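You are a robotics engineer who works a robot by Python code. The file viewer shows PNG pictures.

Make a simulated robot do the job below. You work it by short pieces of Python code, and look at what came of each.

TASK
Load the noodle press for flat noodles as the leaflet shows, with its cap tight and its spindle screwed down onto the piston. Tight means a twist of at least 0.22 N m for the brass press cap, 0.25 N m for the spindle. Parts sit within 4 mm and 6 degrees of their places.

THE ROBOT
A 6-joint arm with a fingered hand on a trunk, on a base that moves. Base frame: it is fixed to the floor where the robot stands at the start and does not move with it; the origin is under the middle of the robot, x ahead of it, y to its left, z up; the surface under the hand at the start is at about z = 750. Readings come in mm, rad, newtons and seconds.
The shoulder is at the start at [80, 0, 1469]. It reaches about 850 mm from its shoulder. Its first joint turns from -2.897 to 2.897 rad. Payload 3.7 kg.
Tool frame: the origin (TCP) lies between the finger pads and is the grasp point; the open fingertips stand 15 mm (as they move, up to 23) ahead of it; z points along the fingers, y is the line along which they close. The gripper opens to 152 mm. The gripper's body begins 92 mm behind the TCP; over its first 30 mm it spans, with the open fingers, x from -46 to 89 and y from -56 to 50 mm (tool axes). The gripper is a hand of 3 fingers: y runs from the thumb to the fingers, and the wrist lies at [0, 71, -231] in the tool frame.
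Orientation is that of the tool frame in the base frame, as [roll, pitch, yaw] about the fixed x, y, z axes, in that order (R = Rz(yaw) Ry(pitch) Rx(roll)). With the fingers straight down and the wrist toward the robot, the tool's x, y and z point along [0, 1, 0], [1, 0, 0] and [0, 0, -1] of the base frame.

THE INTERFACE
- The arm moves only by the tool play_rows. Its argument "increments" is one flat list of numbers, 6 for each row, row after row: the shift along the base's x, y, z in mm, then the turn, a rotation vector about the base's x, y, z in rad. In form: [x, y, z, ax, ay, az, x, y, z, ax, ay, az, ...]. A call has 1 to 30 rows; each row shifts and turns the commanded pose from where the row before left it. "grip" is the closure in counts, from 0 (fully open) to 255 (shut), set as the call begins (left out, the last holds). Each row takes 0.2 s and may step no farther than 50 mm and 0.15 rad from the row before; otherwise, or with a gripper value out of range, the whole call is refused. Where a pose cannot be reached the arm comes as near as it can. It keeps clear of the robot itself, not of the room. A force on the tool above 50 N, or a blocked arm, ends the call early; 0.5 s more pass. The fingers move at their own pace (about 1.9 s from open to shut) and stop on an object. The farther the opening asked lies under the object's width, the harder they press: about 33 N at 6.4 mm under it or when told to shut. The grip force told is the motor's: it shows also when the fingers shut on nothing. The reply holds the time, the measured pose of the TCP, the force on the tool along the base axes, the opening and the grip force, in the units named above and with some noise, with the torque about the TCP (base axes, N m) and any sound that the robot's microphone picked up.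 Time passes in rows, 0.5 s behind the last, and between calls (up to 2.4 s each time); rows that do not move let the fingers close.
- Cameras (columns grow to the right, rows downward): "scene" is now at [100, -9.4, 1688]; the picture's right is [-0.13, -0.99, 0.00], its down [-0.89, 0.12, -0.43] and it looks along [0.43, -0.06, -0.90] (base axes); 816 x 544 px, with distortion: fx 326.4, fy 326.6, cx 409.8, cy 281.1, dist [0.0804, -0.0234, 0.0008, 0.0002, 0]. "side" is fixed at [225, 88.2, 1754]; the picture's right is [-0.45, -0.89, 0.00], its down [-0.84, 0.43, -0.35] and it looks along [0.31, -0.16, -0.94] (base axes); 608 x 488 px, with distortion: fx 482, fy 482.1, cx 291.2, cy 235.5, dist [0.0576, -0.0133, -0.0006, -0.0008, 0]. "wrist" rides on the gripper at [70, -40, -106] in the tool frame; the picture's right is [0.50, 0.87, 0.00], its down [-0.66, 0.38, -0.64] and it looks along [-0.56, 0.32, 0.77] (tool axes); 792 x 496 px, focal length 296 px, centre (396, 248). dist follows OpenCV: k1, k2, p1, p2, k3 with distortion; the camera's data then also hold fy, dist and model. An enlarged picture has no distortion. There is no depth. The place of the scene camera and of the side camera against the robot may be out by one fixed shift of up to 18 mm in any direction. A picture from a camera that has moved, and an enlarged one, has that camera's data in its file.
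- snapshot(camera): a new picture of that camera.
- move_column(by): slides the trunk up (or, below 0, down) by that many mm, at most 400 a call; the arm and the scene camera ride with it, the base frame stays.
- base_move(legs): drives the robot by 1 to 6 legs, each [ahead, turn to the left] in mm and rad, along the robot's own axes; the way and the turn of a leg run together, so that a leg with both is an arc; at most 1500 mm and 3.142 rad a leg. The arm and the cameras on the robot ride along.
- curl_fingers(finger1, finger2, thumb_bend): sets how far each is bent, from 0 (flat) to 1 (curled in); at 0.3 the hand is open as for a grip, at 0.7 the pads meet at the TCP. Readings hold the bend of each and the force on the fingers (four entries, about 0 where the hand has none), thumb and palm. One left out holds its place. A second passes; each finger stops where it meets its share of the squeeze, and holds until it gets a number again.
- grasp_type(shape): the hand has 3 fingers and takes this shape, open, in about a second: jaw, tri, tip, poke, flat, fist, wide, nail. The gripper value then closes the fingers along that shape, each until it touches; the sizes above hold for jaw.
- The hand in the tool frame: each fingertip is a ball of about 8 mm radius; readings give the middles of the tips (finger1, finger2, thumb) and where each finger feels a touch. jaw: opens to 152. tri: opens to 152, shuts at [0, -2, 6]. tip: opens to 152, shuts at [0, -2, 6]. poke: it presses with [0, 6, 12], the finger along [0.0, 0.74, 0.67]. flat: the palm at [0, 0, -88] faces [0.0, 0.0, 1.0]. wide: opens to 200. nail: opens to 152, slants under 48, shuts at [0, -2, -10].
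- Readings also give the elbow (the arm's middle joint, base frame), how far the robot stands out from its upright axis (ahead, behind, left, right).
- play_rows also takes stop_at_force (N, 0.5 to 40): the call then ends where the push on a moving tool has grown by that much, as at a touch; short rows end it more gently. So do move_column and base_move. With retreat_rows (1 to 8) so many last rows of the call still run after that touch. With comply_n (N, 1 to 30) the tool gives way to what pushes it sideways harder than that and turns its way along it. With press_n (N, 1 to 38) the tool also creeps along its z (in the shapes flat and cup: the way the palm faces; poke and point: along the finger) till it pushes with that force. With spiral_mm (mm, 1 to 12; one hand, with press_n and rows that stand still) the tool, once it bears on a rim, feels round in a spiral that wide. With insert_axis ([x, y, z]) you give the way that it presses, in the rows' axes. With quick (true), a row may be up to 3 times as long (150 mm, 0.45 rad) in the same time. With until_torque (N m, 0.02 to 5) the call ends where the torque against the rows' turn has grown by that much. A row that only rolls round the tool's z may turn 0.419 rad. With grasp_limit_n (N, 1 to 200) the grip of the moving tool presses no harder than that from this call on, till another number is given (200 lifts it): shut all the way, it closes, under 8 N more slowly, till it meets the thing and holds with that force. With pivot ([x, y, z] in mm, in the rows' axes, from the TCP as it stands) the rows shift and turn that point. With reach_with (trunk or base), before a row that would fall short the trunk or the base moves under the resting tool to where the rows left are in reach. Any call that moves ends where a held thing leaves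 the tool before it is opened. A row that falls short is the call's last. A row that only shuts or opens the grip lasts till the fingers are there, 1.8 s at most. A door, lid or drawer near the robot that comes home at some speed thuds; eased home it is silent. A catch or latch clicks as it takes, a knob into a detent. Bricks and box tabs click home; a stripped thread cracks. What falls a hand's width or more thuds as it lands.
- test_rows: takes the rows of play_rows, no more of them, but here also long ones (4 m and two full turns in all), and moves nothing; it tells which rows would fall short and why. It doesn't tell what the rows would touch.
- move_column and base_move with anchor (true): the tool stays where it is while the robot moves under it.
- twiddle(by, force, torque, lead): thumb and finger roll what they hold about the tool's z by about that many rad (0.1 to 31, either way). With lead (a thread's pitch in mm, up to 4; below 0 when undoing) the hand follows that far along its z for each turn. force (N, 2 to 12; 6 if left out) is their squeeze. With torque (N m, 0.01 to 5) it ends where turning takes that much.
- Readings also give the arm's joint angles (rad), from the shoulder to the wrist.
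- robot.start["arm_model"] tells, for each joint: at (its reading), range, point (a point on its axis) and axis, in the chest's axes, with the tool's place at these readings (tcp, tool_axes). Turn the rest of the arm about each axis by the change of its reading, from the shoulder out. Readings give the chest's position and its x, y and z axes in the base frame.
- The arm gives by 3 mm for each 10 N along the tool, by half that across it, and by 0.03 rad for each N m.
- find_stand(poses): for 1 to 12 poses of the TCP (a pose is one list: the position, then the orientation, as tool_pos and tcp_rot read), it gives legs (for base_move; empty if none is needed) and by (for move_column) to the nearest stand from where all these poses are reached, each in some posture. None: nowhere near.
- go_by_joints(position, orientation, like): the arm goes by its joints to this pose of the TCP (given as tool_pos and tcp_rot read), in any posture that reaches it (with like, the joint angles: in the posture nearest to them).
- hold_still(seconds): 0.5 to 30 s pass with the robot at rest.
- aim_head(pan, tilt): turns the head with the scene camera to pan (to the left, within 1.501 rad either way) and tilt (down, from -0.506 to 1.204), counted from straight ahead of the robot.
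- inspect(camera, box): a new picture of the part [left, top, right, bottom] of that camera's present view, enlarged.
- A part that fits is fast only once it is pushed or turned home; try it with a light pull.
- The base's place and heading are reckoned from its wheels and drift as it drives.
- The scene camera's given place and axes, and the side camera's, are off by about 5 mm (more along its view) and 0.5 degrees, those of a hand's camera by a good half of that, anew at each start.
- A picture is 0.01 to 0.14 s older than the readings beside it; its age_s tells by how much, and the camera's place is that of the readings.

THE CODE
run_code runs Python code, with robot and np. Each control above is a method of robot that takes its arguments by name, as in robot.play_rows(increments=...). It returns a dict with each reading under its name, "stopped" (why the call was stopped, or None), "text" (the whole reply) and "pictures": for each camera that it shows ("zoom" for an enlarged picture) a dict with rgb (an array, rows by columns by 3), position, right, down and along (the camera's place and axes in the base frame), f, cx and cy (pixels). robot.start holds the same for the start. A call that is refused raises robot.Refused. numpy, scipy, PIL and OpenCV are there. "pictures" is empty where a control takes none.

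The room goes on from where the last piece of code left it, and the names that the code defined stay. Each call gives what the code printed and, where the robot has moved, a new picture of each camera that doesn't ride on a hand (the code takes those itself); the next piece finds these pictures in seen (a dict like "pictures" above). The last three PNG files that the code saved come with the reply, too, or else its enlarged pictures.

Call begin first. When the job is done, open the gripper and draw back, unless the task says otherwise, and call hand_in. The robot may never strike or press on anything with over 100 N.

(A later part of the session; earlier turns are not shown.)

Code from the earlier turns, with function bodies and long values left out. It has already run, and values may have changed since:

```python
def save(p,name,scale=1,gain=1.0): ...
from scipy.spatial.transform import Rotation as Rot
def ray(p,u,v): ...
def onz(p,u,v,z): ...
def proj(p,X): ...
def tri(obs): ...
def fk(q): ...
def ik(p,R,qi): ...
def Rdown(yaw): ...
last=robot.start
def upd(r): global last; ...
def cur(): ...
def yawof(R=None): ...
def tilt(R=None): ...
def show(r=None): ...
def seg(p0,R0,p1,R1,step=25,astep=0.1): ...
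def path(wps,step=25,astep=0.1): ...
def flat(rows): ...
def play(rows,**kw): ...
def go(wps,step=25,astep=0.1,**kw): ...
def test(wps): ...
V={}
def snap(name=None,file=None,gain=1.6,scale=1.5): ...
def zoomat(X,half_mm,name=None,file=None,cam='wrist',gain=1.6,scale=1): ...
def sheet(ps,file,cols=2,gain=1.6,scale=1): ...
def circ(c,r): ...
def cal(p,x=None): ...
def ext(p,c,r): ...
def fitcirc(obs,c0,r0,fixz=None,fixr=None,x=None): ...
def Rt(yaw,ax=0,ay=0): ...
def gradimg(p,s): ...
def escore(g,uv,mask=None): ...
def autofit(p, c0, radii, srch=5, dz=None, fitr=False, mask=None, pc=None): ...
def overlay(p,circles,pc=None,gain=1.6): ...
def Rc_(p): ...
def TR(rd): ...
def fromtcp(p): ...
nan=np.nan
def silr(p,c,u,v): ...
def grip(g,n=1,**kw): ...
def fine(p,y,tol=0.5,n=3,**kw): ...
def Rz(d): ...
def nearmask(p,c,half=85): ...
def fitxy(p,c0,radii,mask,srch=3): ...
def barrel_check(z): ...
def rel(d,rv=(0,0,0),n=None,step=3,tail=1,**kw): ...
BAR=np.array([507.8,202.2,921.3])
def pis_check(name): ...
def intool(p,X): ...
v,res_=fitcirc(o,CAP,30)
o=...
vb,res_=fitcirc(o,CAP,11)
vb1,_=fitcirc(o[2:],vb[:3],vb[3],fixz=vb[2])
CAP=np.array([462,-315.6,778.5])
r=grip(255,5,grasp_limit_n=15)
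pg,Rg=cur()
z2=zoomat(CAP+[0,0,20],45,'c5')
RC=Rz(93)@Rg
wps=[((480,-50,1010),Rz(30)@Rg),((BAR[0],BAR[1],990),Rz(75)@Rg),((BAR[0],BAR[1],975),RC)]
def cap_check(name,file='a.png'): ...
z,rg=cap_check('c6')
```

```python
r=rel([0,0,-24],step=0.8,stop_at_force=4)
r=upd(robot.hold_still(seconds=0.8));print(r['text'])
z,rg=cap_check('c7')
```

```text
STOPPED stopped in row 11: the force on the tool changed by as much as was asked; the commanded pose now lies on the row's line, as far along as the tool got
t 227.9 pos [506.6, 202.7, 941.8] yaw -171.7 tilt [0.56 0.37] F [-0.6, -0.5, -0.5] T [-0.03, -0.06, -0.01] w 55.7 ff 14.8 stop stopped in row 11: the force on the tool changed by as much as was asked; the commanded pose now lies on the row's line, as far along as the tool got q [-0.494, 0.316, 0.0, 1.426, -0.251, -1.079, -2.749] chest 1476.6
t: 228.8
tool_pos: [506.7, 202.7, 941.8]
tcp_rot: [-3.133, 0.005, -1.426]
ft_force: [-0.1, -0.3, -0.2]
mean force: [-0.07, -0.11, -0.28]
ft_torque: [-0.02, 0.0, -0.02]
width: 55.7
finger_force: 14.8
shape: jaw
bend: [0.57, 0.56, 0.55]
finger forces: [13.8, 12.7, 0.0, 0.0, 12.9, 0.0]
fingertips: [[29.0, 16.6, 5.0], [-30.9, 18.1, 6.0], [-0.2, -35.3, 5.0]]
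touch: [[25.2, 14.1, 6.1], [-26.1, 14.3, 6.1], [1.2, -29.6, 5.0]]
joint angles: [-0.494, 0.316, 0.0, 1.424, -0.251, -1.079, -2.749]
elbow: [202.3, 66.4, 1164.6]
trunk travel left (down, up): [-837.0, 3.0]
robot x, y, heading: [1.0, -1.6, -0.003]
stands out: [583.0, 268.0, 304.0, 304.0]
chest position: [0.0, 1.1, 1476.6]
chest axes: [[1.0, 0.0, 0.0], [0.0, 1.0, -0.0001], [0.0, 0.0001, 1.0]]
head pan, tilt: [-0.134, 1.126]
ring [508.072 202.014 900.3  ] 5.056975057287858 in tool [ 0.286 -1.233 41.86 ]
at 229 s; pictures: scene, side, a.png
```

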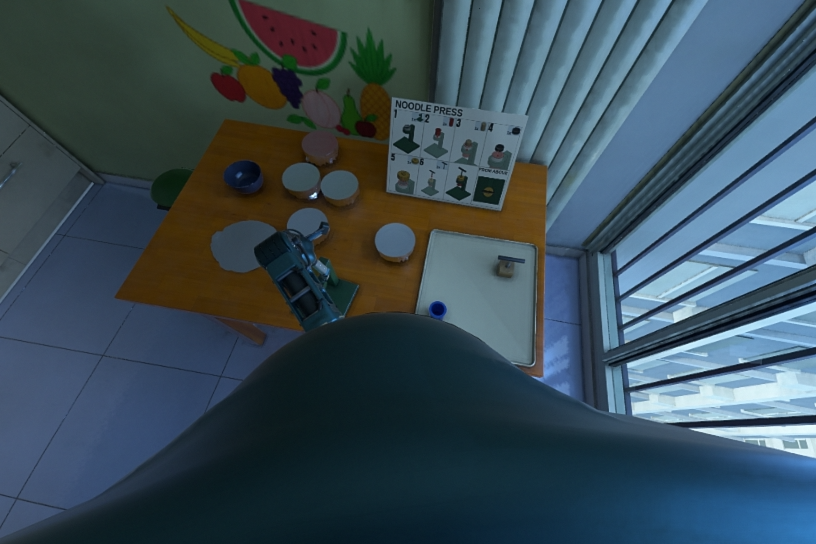

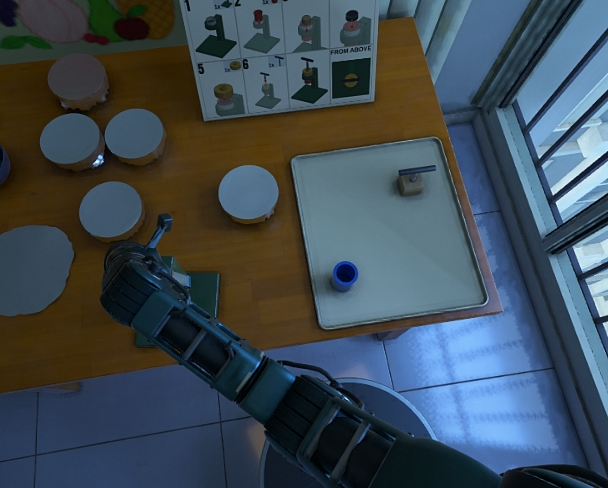

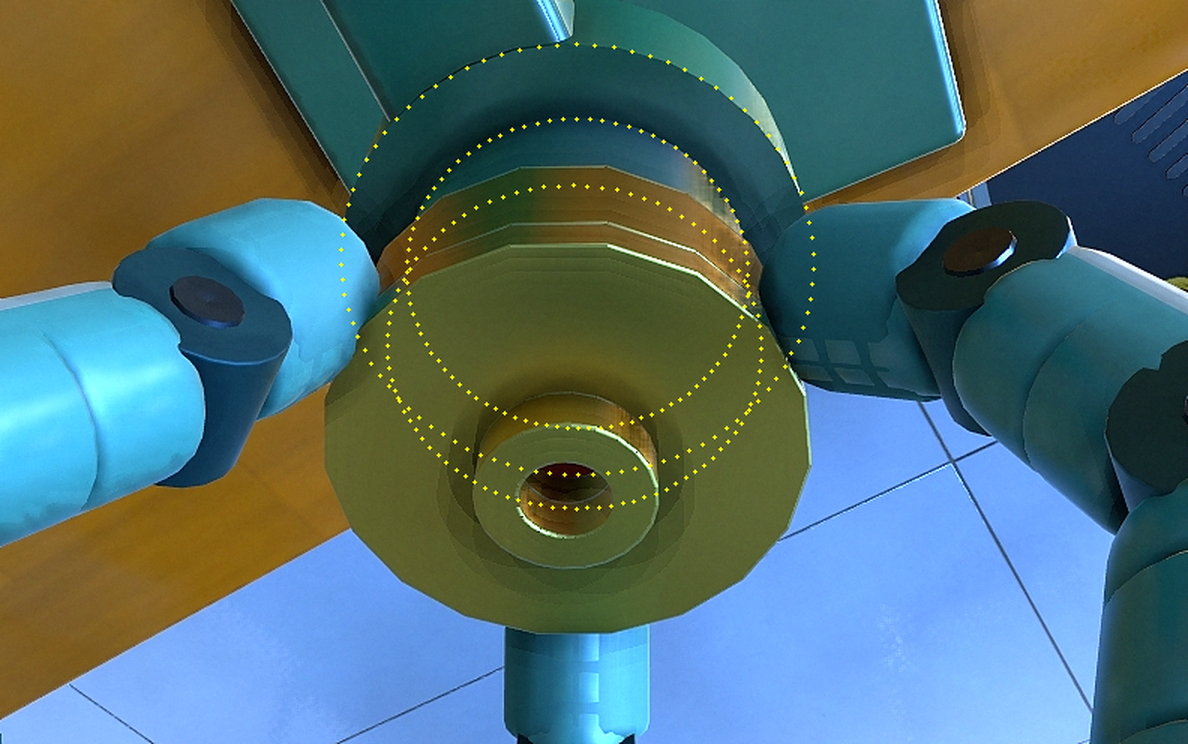

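```python
def avg(n=8):
    F=[];T=[];P=[]
    for i in range(n):
        r=upd(robot.hold_still(seconds=0.5));F.append(r.get('mean force',r['ft_force']));T.append(r['ft_torque']);P.append(r['tool_pos'])
    F,T,P=np.mean(F,0),np.mean(T,0),np.mean(P,0);print('avg F',F,'T',T,'P',P);return F,T,P
rel([0,0,-1.5],step=0.5)
F,T,P=avg(10)
fz=F[2]+2.14;print('contact at',-T[1]/fz*1000,T[0]/fz*1000)
```

```text
t 230.1 pos [506.6, 202.8, 941.5] yaw -171.7 tilt [0.56 0.37] F [0.8, -0.3, 3.4] T [-0.05, -0.05, 0.0] w 55.9 ff 15.0 stop None q [-0.496, 0.316, 0.0, 1.422, -0.253, -1.075, -2.747] chest 1476.0
avg F [0.272 0.244 2.517] T [-0.058 -0.046  0.007] P [506.6  202.7  941.43]
contact at 9.877603607472622 -12.454369765943742
at 235 s; pictures: scene, side
```

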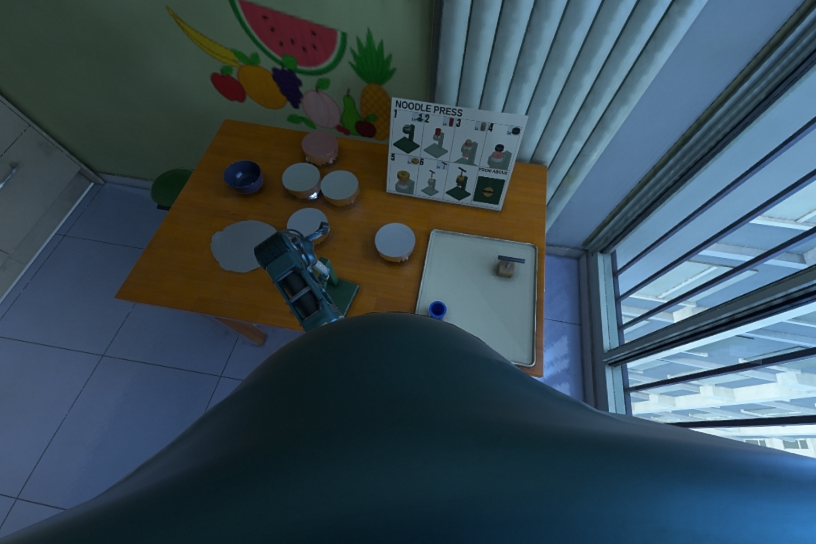

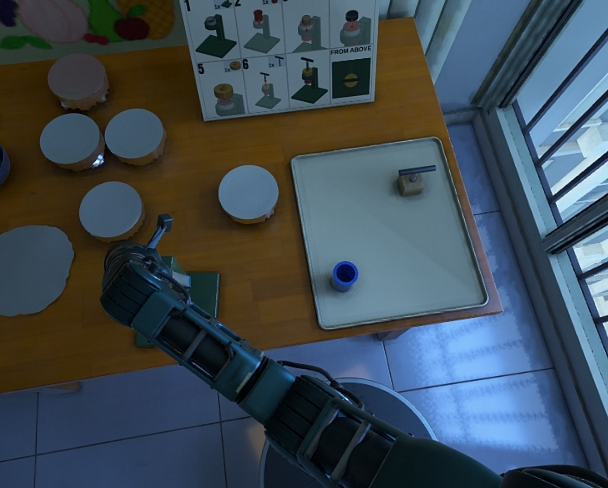

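```python
rel([0,0,2.5],step=1)
rel([0.8,-0.9,0])
r=rel([0,0,-20],step=0.8,stop_at_force=4)
F,T,P=avg(5)
z,rg=cap_check('c8')
```

```text
t 236.4 pos [506.5, 202.6, 942.0] yaw -171.7 tilt [0.45 0.35] F [0.7, -0.8, -1.8] T [-0.04, -0.08, 0.04] w 55.6 ff 15.1 stop None q [-0.494, 0.316, 0.0, 1.428, -0.251, -1.08, -2.749] chest 1476.9
t 237.3 pos [507.1, 201.5, 942.6] yaw -171.7 tilt [0.44 0.41] F [-0.4, -0.4, -2.1] T [-0.01, 0.0, -0.01] w 55.0 ff 14.9 stop None q [-0.49, 0.316, 0.0, 1.426, -0.248, -1.08, -2.752] chest 1476.9
STOPPED stopped in row 8: the force on the tool changed by as much as was asked; the commanded pose now lies on the row's line, as far along as the tool got
t 239.6 pos [507.7, 202.4, 940.1] yaw -171.7 tilt [0.56 0.37] F [0.4, 0.3, -0.8] T [-0.02, -0.1, -0.01] w 55.0 ff 14.9 stop stopped in row 8: the force on the tool changed by as much as was asked; the commanded pose now lies on the row's line, as far along as the tool got q [-0.49, 0.318, 0.0, 1.414, -0.251, -1.066, -2.749] chest 1476.9
avg F [-0.052 -0.08  -0.062] T [-0.024 -0.024  0.01 ] P [507.72 202.48 940.08]
ring [508.96  202.035 900.3  ] 5.031581557876843 in tool [-0.892 -0.23  39.087]
at 242 s; pictures: scene, side, a.png
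```

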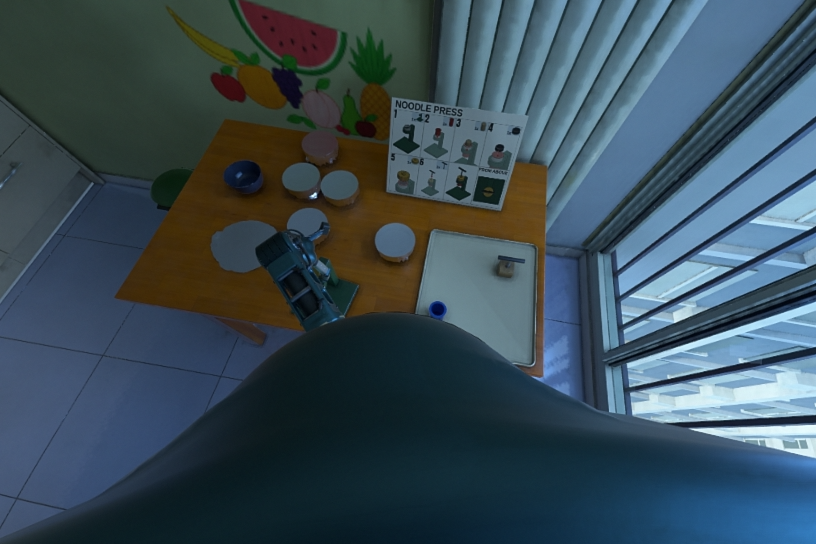

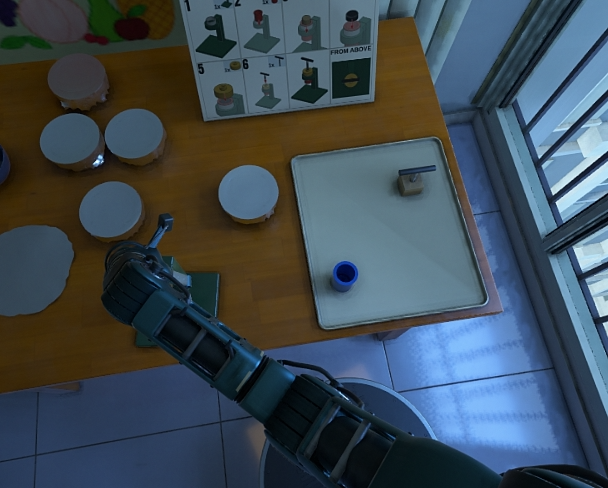

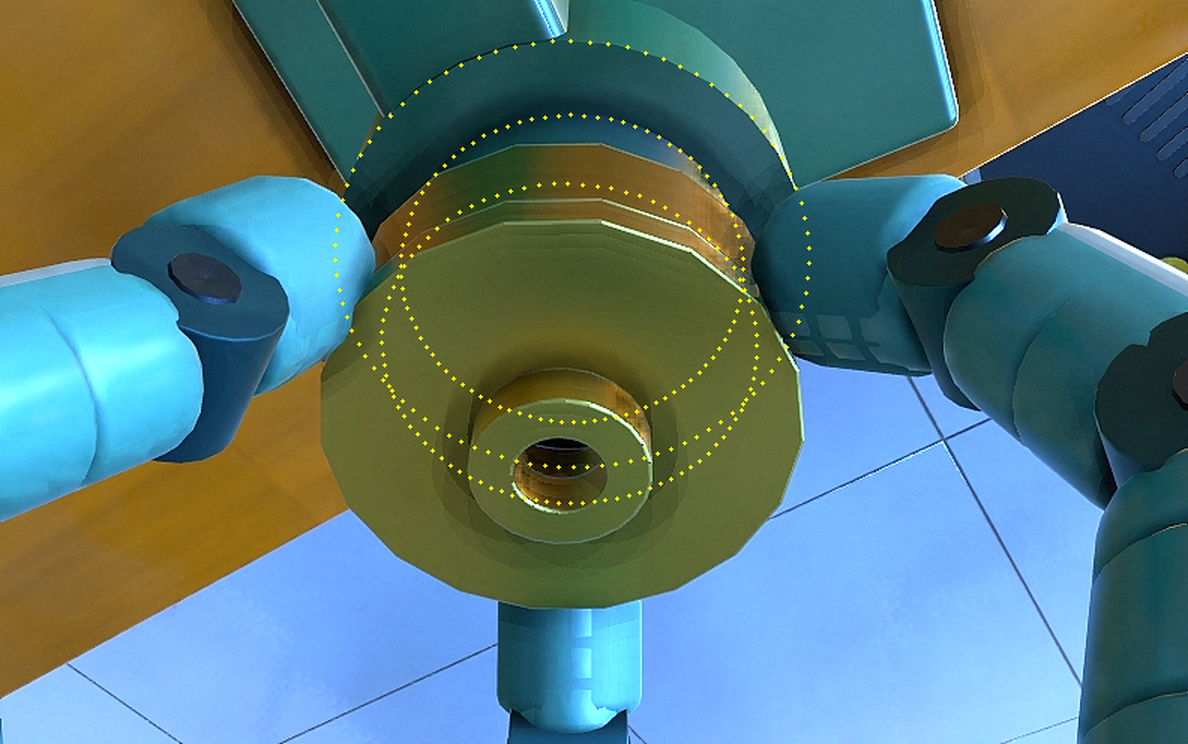

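```python
rel([0,0,1.5],step=1)
rel([0.5,-0.6,0])
r=rel([0,0,-18],step=0.8,stop_at_force=4)
F,T,P=avg(5)
z,rg=cap_check('c9')
```

```text
t 243.2 pos [507.8, 202.4, 940.4] yaw -171.7 tilt [0.45 0.35] F [0.5, 0.1, -1.2] T [0.02, 0.03, 0.02] w 54.8 ff 14.8 stop None q [-0.49, 0.318, 0.0, 1.414, -0.25, -1.068, -2.751] chest 1476.9
t 244.1 pos [507.2, 200.1, 940.2] yaw -171.7 tilt [0.44 0.41] F [0.0, 0.0, -1.5] T [0.02, 0.0, 0.02] w 54.8 ff 15.1 stop None q [-0.489, 0.316, 0.0, 1.417, -0.248, -1.07, -2.752] chest 1476.9
STOPPED stopped in row 12: the force on the tool changed by as much as was asked; the commanded pose now lies on the row's line, as far along as the tool got
t 247.0 pos [508.0, 200.2, 934.1] yaw -171.7 tilt [0.55 0.43] F [1.2, 0.6, -0.6] T [-0.03, -0.02, -0.03] w 55.1 ff 15.5 stop stopped in row 12: the force on the tool changed by as much as was asked; the commanded pose now lies on the row's line, as far along as the tool got q [-0.489, 0.316, 0.0, 1.395, -0.251, -1.047, -2.747] chest 1476.9
avg F [ 0.264  0.    -0.27 ] T [-0.002  0.012  0.008] P [508.   200.2  934.02]
ring [508.445 201.781 900.3  ] 4.731040047371865 in tool [-1.907 -0.224 34.772]
at 250 s; pictures: scene, side, a.png
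```

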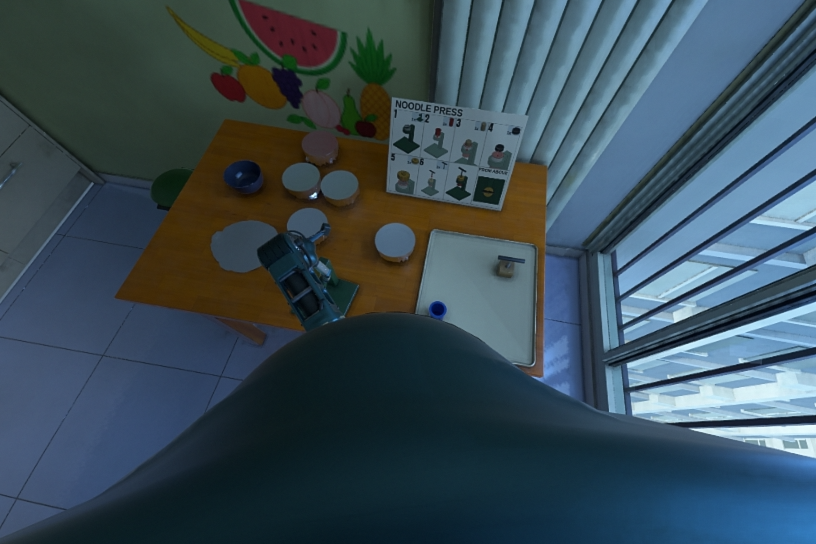

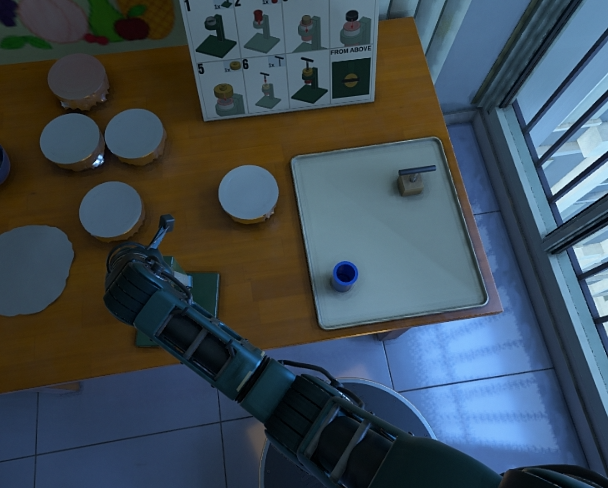

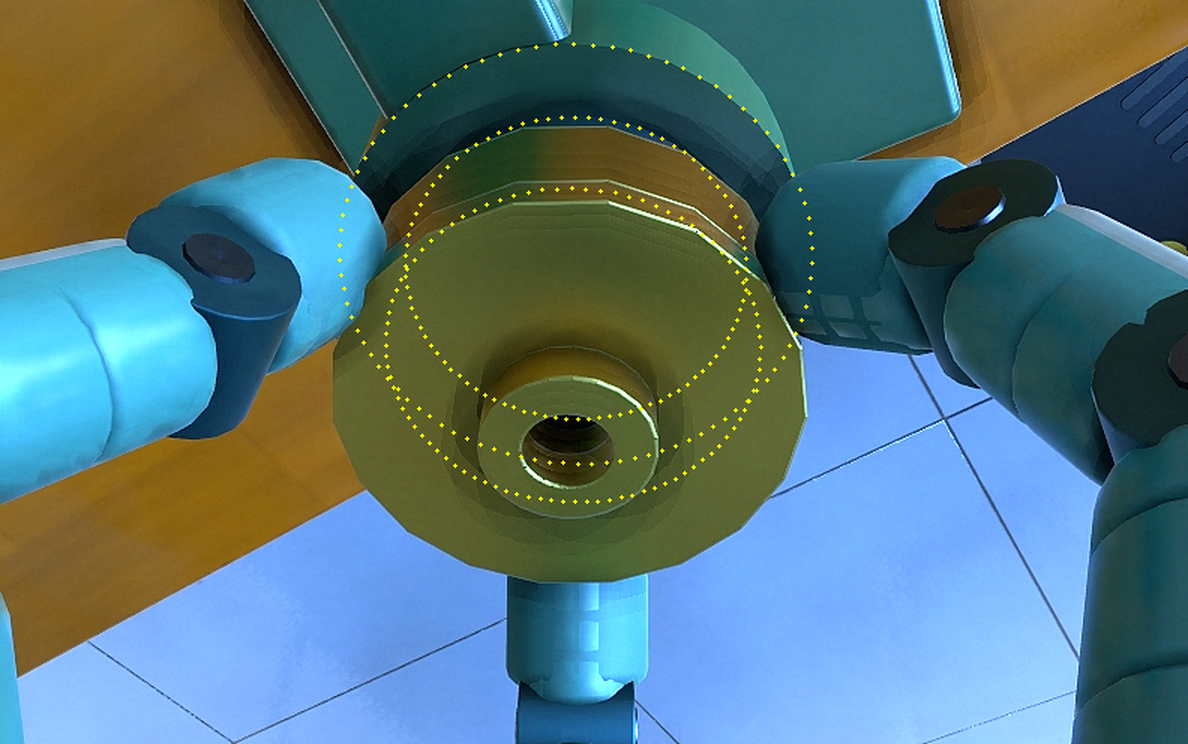

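```python
def turn(deg,press=5,ut=0.3,dstep=0.08,**kw):
    n=max(1,int(np.ceil(abs(np.radians(deg))/dstep)))
    rows=[[0,0,0,0,0,np.radians(deg)/n]]*n
    k=dict(kw)
    if press: k['press_n']=press
    if ut: k['until_torque']=ut
    r=upd(robot.play_rows(increments=flat(rows),**k));show(r)
    ex=[l for l in r['text'].split('\n') if l.split(':')[0] not in KEYS]
    if ex: print('   ',ex)
    return r
KEYS=set(l.split(':')[0] for l in last['text'].split('\n'))|{'touch','mean force',"joints allow a turn about the tool's z of"}
r=upd(robot.play_rows(increments=[0.]*18,press_n=5));show()
F,T,P=avg(4)
for k in range(3):
    r=turn(-33)
    if r['stopped']: break
F,T,P=avg(4)
z,rg=cap_check('c10')
```

```text
t 250.6 pos [508.0, 200.2, 933.7] yaw -171.7 tilt [0.55 0.43] F [0.0, -0.7, 4.6] T [-0.02, -0.01, -0.01] w 55.1 ff 14.8 stop None q [-0.489, 0.318, 0.0, 1.391, -0.251, -1.044, -2.745] chest 1476.4
avg F [-0.512 -0.4    3.488] T [0.015 0.013 0.01 ] P [508.  200.2 933.7]
t 254.8 pos [507.3, 200.3, 933.5] yaw 155.2 tilt [0.34 0.1 ] F [-0.9, 1.1, 3.4] T [0.0, -0.05, 0.03] w 55.2 ff 15.3 stop None q [-0.565, 0.4, 0.0, 1.262, -0.599, -1.285, -2.08] chest 1476.4
t 256.9 pos [507.0, 200.6, 933.1] yaw 122.0 tilt [ 0.25 -0.08] F [-1.3, 1.2, 3.7] T [-0.01, -0.01, 0.04] w 55.7 ff 14.8 stop None q [-0.592, 0.546, 0.0, 1.009, -0.702, -1.578, -1.532] chest 1476.4
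t 258.9 pos [506.3, 202.3, 933.5] yaw 89.5 tilt [ 0.17 -0.21] F [-1.1, 2.7, 2.1] T [0.02, 0.0, 0.07] w 55.7 ff 15.4 stop None q [-0.569, 0.747, 0.0, 0.627, -0.585, -1.766, -0.991] chest 1476.0
avg F [-1.365  2.59   2.67 ] T [ 0.02  -0.015  0.062] P [506.3 202.3 933.5]
ring [508.125 202.73  900.3  ] 6.0138508409550475 in tool [-1.752 -0.22  33.237]
at 261 s; pictures: scene, side, a.png
```

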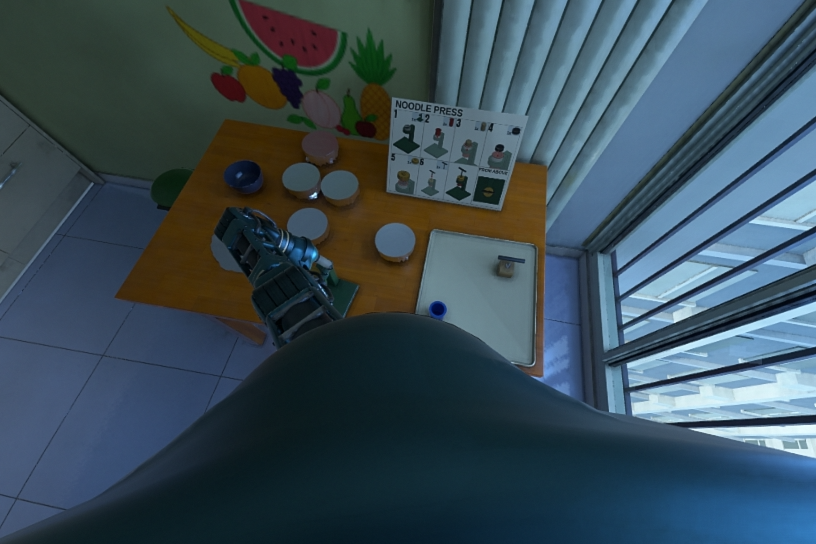

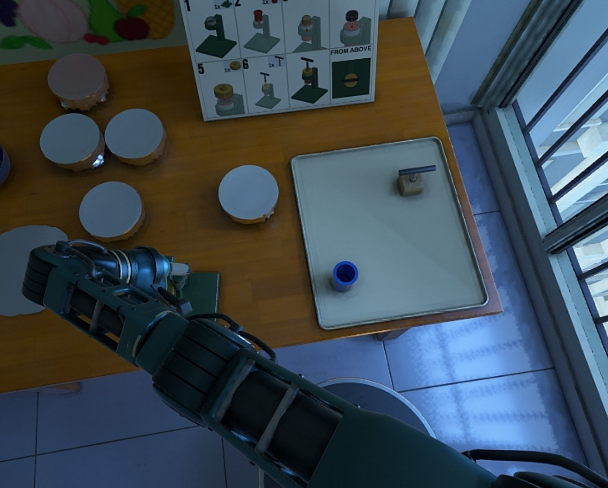

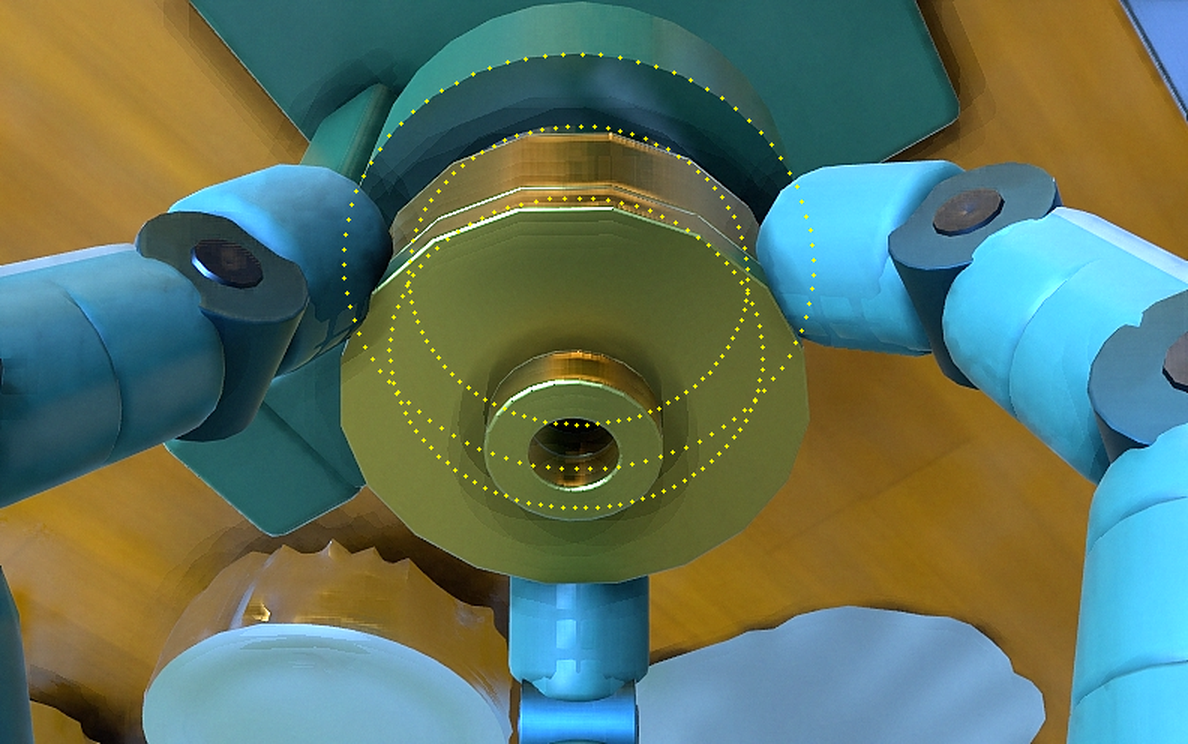

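```python
def cap_h(name,c0,file=None):
    z=zoomat(c0-[0,0,12],45,name)
    c,s=autofit(z,c0,[(10.8,0),(5.5,0)],srch=3)
    g=BAR-[0,0,21]
    rg,s3=fitxy(z,g,[(35,0)],nearmask(z,BAR,50),srch=3)
    # boss height from the ray through its centre and the ring's axis
    o=cal(z)['position'];d=c-o;h=d[:2]/np.linalg.norm(d[:2]);t=((rg-o)[:2]@h)/np.linalg.norm(d[:2]);X=o+d*t
    print('boss',c,'ring',rg,'boss on axis',X,round(s,2),round(s3,2))
    if file: save(overlay(z,[(c,10.8),(c,5.5),(rg,35)],gain=2),file,1.3)
    return X,rg
def back(deg,g=125):
    grip(g,1)
    n=int(np.ceil(np.radians(deg)/0.14));r=play([[0,0,0,0,0,np.radians(deg)/n]]*n+[[0.]*6]);show(r)
back(99)
cap_h('c11',np.array([508,202,941.]),'a.png')
grip(150,1);r=grip(255,3,grasp_limit_n=25);F,T,P=avg(2)
def turn2(deg,shift=(0,0,0),press=5,ut=0.3,dstep=0.08):
    n=max(1,int(np.ceil(abs(np.radians(deg))/dstep)))
    rows=[list(np.array(shift)/n)+[0,0,np.radians(deg)/n]]*n
    k={}
    if press: k['press_n']=press
    if ut: k['until_torque']=ut
    r=upd(robot.play_rows(increments=flat(rows),**k));show(r)
    ex=[l for l in r['text'].split('\n') if l.split(':')[0] not in KEYS]
    if ex: print('   ',ex)
    return r
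for k in range(2):
    r=turn2(-49.5,(-0.15,0.3,0))
    if r['stopped']: break
F,T,P=avg(4)
```

```text
t 266.3 pos [509.0, 201.7, 932.3] yaw -171.7 tilt [0.5  0.01] F [-0.5, 0.0, 0.1] T [0.01, -0.01, -0.01] w 77.6 ff 0.2 stop None q [-0.492, 0.319, 0.0, 1.384, -0.258, -1.042, -2.744] chest 1476.1
boss [510.131 201.383 941.788] ring [509.102 202.809 900.3  ] boss on axis [509.097 202.805 939.616] 7.94 2.54
avg F [2.185 1.465 0.01 ] T [ 0.035  0.055 -0.025] P [508.6 201.7 932.1]
t 272.8 pos [507.7, 200.7, 931.1] yaw 139.1 tilt [0.12 0.2 ] F [1.7, -0.6, 3.6] T [-0.02, -0.02, 0.04] w 55.2 ff 25.3 stop None q [-0.583, 0.468, 0.0, 1.138, -0.675, -1.422, -1.801] chest 1476.3
t 275.5 pos [507.2, 201.0, 930.6] yaw 89.5 tilt [ 0.46 -0.1 ] F [-0.8, 2.5, 2.7] T [0.05, 0.04, 0.02] w 55.7 ff 24.7 stop None q [-0.567, 0.745, 0.0, 0.616, -0.585, -1.752, -0.983] chest 1475.4
avg F [-0.705  1.502  4.057] T [0.01  0.02  0.028] P [507.2 201.  930.6]
at 278 s; pictures: scene, side, a.png
```

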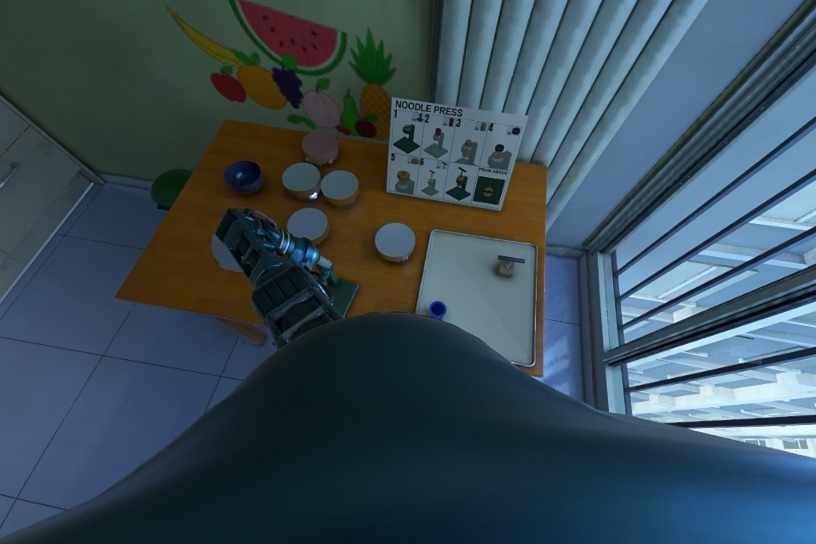

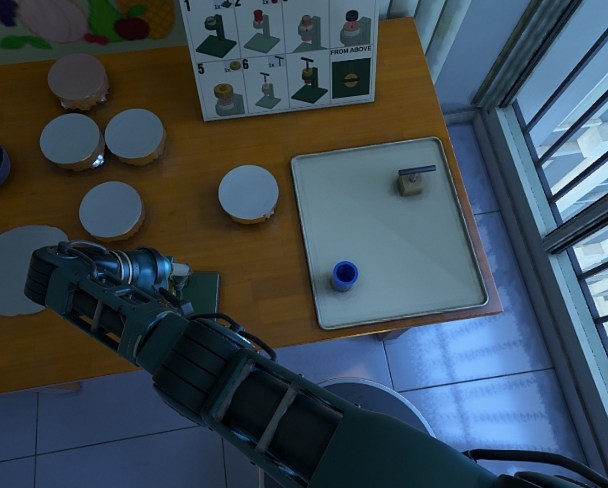

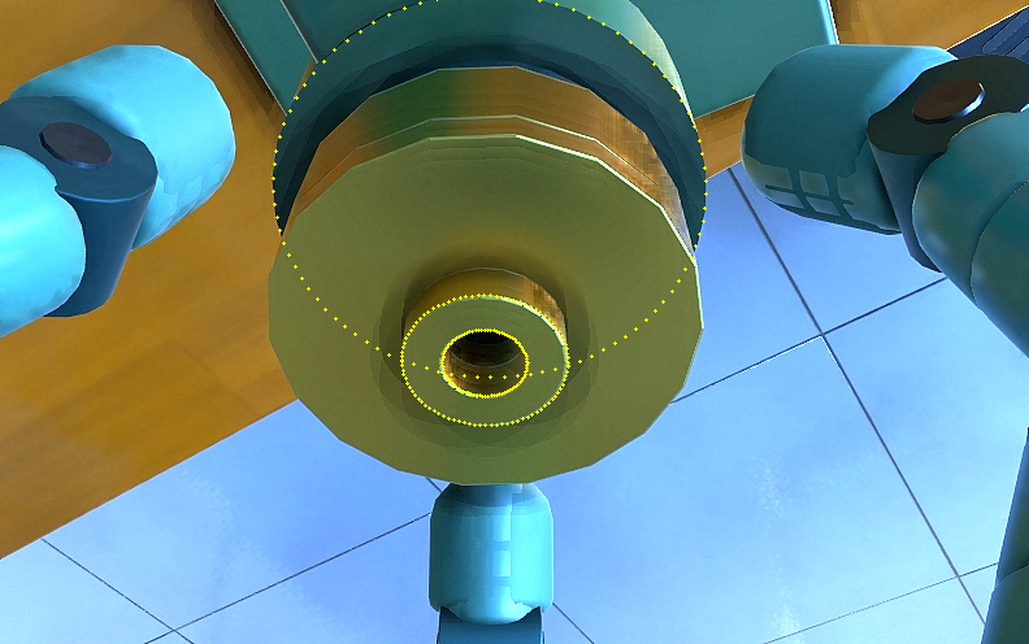

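```python
rel([0,0,3.5],step=0.5,stop_at_force=10);F,T,P=avg(2)
rel([0,0,-2.0],step=0.5);F,T,P=avg(1)
```

```text
t 279.7 pos [506.5, 201.4, 930.4] yaw 89.5 tilt [ 0.23 -0.09] F [1.3, 3.2, 0.7] T [-0.01, -0.02, 0.03] w 55.4 ff 24.3 stop None q [-0.567, 0.74, 0.0, 0.632, -0.585, -1.761, -0.99] chest 1475.1
avg F [ 0.76   2.895 -0.095] T [0.04  0.    0.035] P [506.5 201.4 930.4]
t 282.2 pos [506.6, 201.4, 930.3] yaw 89.5 tilt [ 0.29 -0.09] F [0.5, 2.4, 2.1] T [0.01, 0.0, 0.03] w 55.5 ff 25.2 stop None q [-0.567, 0.745, 0.0, 0.62, -0.583, -1.756, -0.986] chest 1476.6
avg F [0.57 2.88 2.99] T [-0.02  0.02  0.04] P [506.6 201.4 930.3]
at 283 s; pictures: scene, side
```

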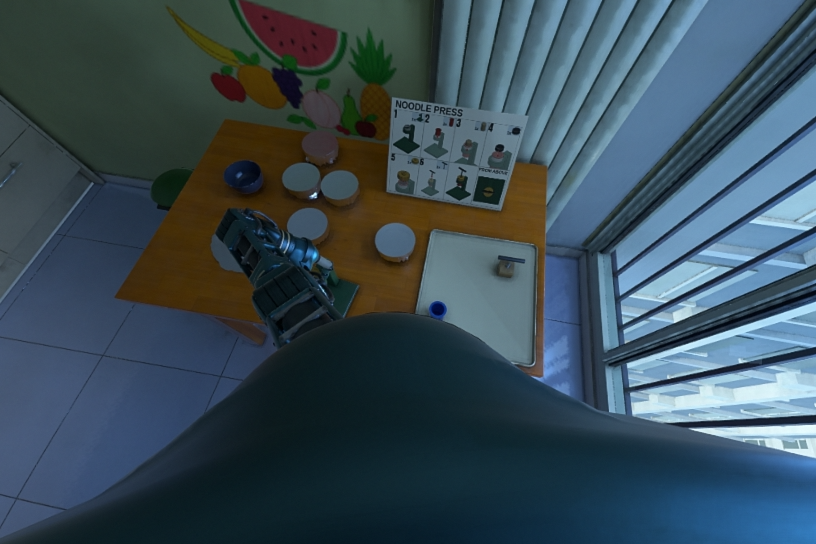

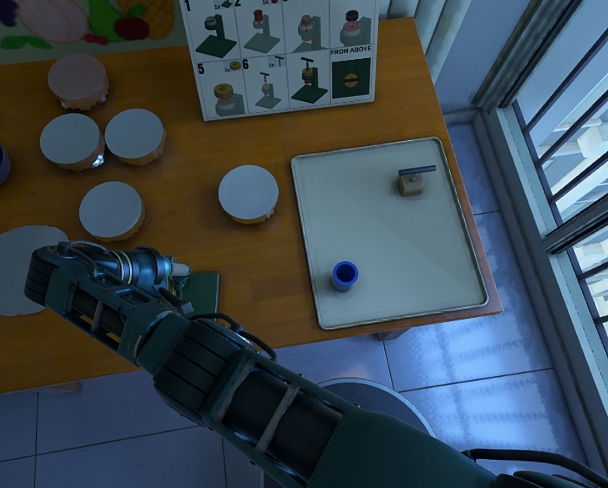

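```python
rel([0,0,6],step=0.5,stop_at_force=9);F,T,P=avg(2)
rel([0,0,-3.5],step=0.5,stop_at_force=9);F,T,P=avg(1)
```

```text
STOPPED stopped in row 13: the force on the tool changed by as much as was asked; the commanded pose now lies on the row's line, as far along as the tool got
t 285.9 pos [506.5, 201.5, 930.5] yaw 89.4 tilt [ 0.29 -0.09] F [3.0, 1.7, 0.1] T [0.0, 0.01, 0.03] w 55.6 ff 24.6 stop stopped in row 13: the force on the tool changed by as much as was asked; the commanded pose now lies on the row's line, as far along as the tool got q [-0.569, 0.735, 0.0, 0.642, -0.585, -1.766, -0.991] chest 1475.4
avg F [2.78  2.705 0.01 ] T [ 0.01  -0.045  0.02 ] P [506.4 201.5 930.5]
t 289.0 pos [506.4, 201.5, 930.1] yaw 89.3 tilt [ 0.34 -0.1 ] F [1.6, 1.7, 4.7] T [-0.03, -0.01, 0.0] w 55.6 ff 24.8 stop None q [-0.569, 0.742, 0.0, 0.623, -0.585, -1.756, -0.984] chest 1475.9
avg F [1.51 1.99 4.76] T [0.03 0.01 0.04] P [506.4 201.5 930.1]
at 290 s; pictures: scene, side
```

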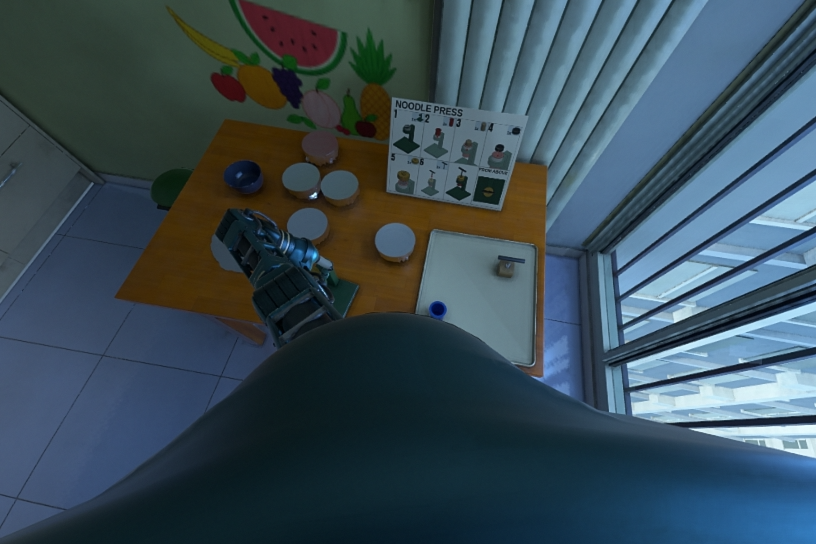

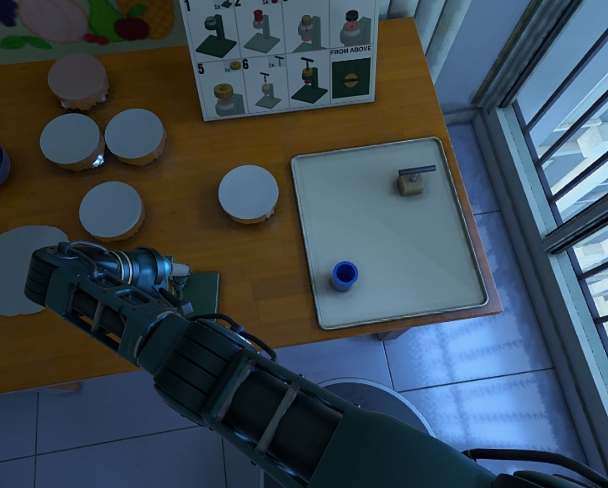

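```python
def cap_stroke(k,ut=0.25):
    zc_=cur()[0][2]
    grip(125,1)
    go([((508.3,201.3,zc_+0.3),140),((508.3,201.3,zc_+0.3),188)],astep=0.14)
    X,rg=cap_h('cs%d'%k,np.array([508,202,zc_+9]),'a.png')
    grip(150,1);r=grip(255,3,grasp_limit_n=25);show()
    for j in range(2):
        r=turn2(-49.5,(-0.15,0.3,0),ut=ut,dstep=0.06)
        if r['stopped']: break
    F,T,P=avg(3)
    return r['stopped'] or abs(T[2])>0.15
for k in range(3,6):
    if cap_stroke(k): break
```

```text
t 295.0 pos [507.3, 200.3, 927.6] yaw -172.2 tilt [0.01 0.12] F [0.1, 0.2, 0.6] T [-0.01, 0.01, 0.01] w 76.6 ff 0.0 stop None q [-0.49, 0.321, 0.0, 1.363, -0.26, -1.033, -2.731] chest 1475.6
boss [508.056 203.563 937.251] ring [508.443 202.622 900.3  ] boss on axis [508.627 202.751 938.411] 6.82 2.87
t 297.3 pos [506.0, 201.0, 926.4] yaw -172.2 tilt [0.01 0.12] F [0.4, -0.1, 0.3] T [0.01, -0.02, 0.0] w 54.8 ff 25.3 stop None q [-0.489, 0.319, 0.0, 1.363, -0.26, -1.031, -2.731] chest 1475.6
t 300.8 pos [506.0, 200.7, 926.8] yaw 138.4 tilt [0.13 0.19] F [-2.2, 0.4, 3.9] T [-0.01, -0.02, 0.05] w 54.9 ff 24.7 stop None q [-0.583, 0.471, 0.0, 1.112, -0.677, -1.412, -1.78] chest 1476.9
t 304.3 pos [507.0, 202.3, 925.1] yaw 89.1 tilt [0.   0.15] F [-2.2, 3.7, 2.7] T [-0.03, 0.02, 0.07] w 54.9 ff 24.6 stop None q [-0.565, 0.77, 0.0, 0.548, -0.571, -1.719, -0.958] chest 1477.0
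avg F [-2.447  3.32   4.19 ] T [-0.033 -0.013  0.06 ] P [507.    202.3   925.033]
t 310.9 pos [508.5, 199.6, 922.5] yaw -171.9 tilt [ 0.11 -0.1 ] F [-1.3, 0.1, 0.5] T [-0.02, -0.02, 0.0] w 77.7 ff 0.0 stop None q [-0.485, 0.323, 0.0, 1.344, -0.26, -1.012, -2.735] chest 1475.9
boss [509.503 201.797 938.808] ring [508.604 202.978 900.3  ] boss on axis [508.631 202.997 937.175] 7.31 3.08
t 313.5 pos [509.3, 199.7, 922.5] yaw -172.0 tilt [0.09 0.01] F [1.3, 0.6, -0.7] T [-0.03, 0.02, 0.04] w 53.4 ff 25.0 stop None q [-0.485, 0.323, 0.0, 1.342, -0.26, -1.009, -2.733] chest 1477.3
t 317.0 pos [506.2, 199.2, 921.9] yaw 138.5 tilt [0.3  0.12] F [-4.6, -0.6, 4.8] T [-0.02, 0.01, 0.05] w 53.4 ff 24.9 stop None q [-0.579, 0.471, 0.0, 1.094, -0.681, -1.393, -1.772] chest 1476.6
t 320.5 pos [505.2, 199.9, 921.5] yaw 89.2 tilt [-0.35 -0.26] F [-7.9, 1.8, 4.7] T [0.05, -0.01, 0.1] w 53.7 ff 25.5 stop None q [-0.562, 0.796, 0.0, 0.471, -0.571, -1.682, -0.939] chest 1477.1
avg F [-7.927  3.173  4.473] T [ 0.01  -0.01   0.037] P [505.267 199.9   921.5  ]
t 326.8 pos [509.9, 199.2, 920.9] yaw -172.3 tilt [0.03 0.06] F [0.3, 0.4, -0.1] T [0.03, 0.0, -0.01] w 77.4 ff 0.1 stop None q [-0.485, 0.328, 0.0, 1.33, -0.262, -1.005, -2.724] chest 1475.1
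boss [509.176 200.892 933.039] ring [508.087 202.299 900.3  ] boss on axis [508.132 202.332 930.979] 4.02 3.09
t 329.9 pos [511.2, 199.9, 920.9] yaw -172.6 tilt [0.01 0.17] F [2.2, 0.1, -0.2] T [0.03, 0.0, -0.04] w 53.6 ff 25.1 stop None q [-0.485, 0.328, 0.0, 1.326, -0.265, -1.004, -2.717] chest 1475.1
t 333.3 pos [508.0, 198.8, 920.0] yaw 138.4 tilt [0.24 0.4 ] F [-1.6, -2.2, 5.7] T [0.03, 0.04, 0.1] w 53.8 ff 24.9 stop None q [-0.578, 0.475, 0.0, 1.082, -0.679, -1.384, -1.765] chest 1475.6
t 336.8 pos [505.3, 199.3, 918.5] yaw 88.8 tilt [0.06 0.15] F [-4.3, -1.5, 5.7] T [-0.01, -0.02, 0.04] w 53.8 ff 24.6 stop None q [-0.562, 0.799, 0.0, 0.457, -0.569, -1.67, -0.925] chest 1475.5
avg F [-5.253 -1.34   5.653] T [0.02  0.    0.057] P [505.3 199.3 918.5]
at 338 s; pictures: scene, side, a.png
```

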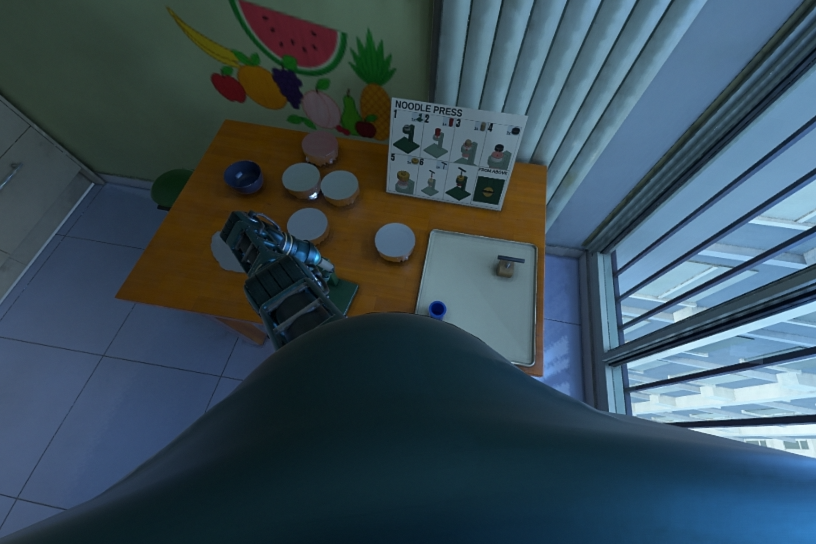

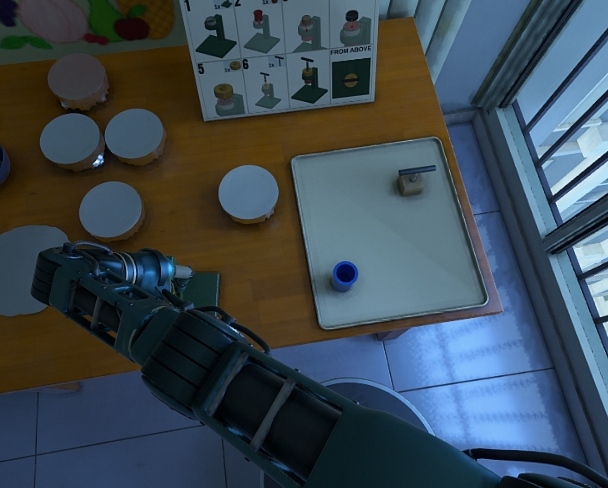

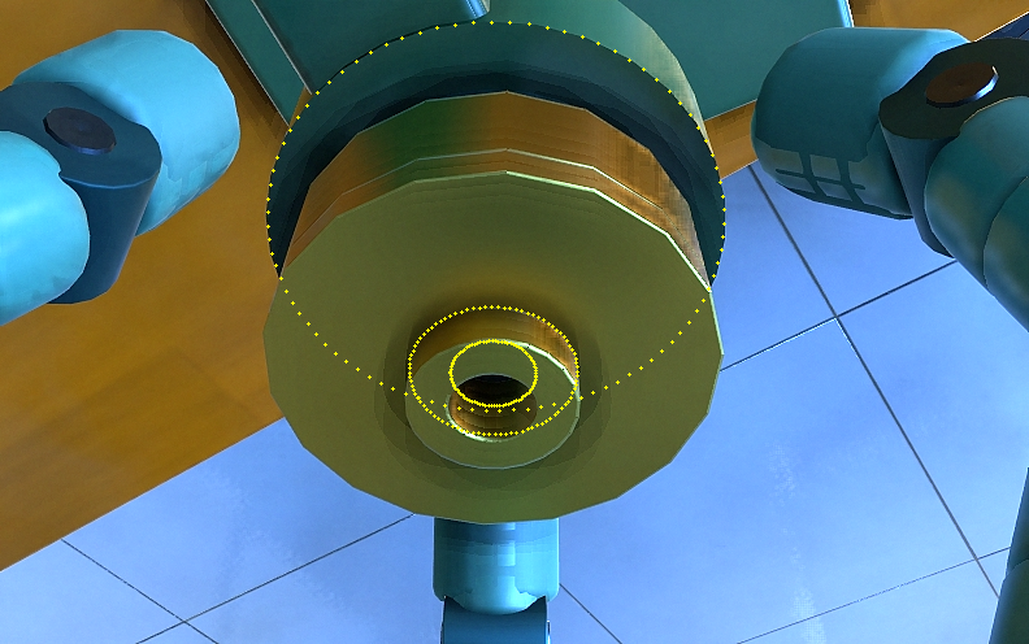

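```python
def settle(p,y,tol=0.8,n=2):
    R1=Rdown(np.radians(y))
    for k in range(n):
        upd(robot.hold_still(seconds=0.5))
        p0,R0=cur();d=np.array(p)-p0;rv=Rot.from_matrix(R1@R0.T).as_rotvec()
        if np.abs(d).max()<tol and np.abs(rv).max()<0.007: break
        play(seg(p0,R0,p,R1,10,0.05)+[[0.]*6])
    show()
def cap_stroke(k,zg,zb,ut=0.25):
    grip(125,1);rel([0,0,4])
    go([((508.3,201.6,zg),140),((508.3,201.6,zg),188)],astep=0.14)
    settle((508.3,201.6,zg),188)
    X,rg=cap_h('cs%d'%k,np.array([508.4,202.5,zb]),'a.png')
    grip(150,1);r=grip(255,3,grasp_limit_n=30);show()
    for j in range(2):
        r=turn2(-49.5,(-0.15,0.3,0),ut=ut,dstep=0.04)
        if r['stopped']: break
    F,T,P=avg(3)
    return r['stopped'] or abs(T[2])>0.15
print(cap_stroke(6,925.5,935))
```

```text
t 341.7 pos [509.1, 200.1, 921.1] yaw 88.8 tilt [0.17 0.09] F [0.6, -0.3, 0.5] T [0.02, 0.03, 0.0] w 78.1 ff 0.0 stop None q [-0.56, 0.796, 0.0, 0.48, -0.571, -1.682, -0.935] chest 1474.9
t 344.8 pos [508.3, 200.9, 924.5] yaw -172.0 tilt [0.13 0.13] F [0.0, -0.6, -0.1] T [0.01, -0.01, 0.05] w 78.1 ff 0.1 stop None q [-0.489, 0.326, 0.0, 1.346, -0.262, -1.018, -2.728] chest 1474.9
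t 346.2 pos [508.6, 201.6, 926.2] yaw -172.2 tilt [0.12 0.25] F [-0.2, -0.4, 0.1] T [0.04, 0.0, -0.03] w 78.1 ff 0.0 stop None q [-0.49, 0.328, 0.0, 1.347, -0.264, -1.021, -2.723] chest 1474.9
boss [508.114 202.561 934.149] ring [508.58  201.545 900.3  ] boss on axis [508.767 201.684 935.44 ] 6.7 2.89
t 349.4 pos [509.1, 202.1, 925.3] yaw -172.2 tilt [-0.06 -0.24] F [0.2, -0.4, 0.1] T [0.07, -0.04, 0.02] w 53.8 ff 30.3 stop None q [-0.496, 0.33, 0.0, 1.34, -0.271, -1.023, -2.721] chest 1474.9
t 354.3 pos [509.9, 201.7, 924.0] yaw 138.7 tilt [-0.11  0.02] F [-1.5, -0.7, 4.1] T [-0.04, -0.05, 0.02] w 53.7 ff 30.1 stop None q [-0.583, 0.485, 0.0, 1.08, -0.679, -1.396, -1.775] chest 1476.2
t 359.3 pos [508.4, 201.6, 924.0] yaw 88.8 tilt [-0.05  0.15] F [-3.7, -2.8, 5.8] T [-0.05, 0.05, 0.01] w 54.3 ff 29.9 stop None q [-0.562, 0.812, 0.0, 0.449, -0.569, -1.674, -0.927] chest 1476.8
avg F [-2.877 -2.64   5.947] T [-0.043  0.03   0.047] P [508.4 201.6 924. ]
False
at 361 s; pictures: scene, side, a.png
```

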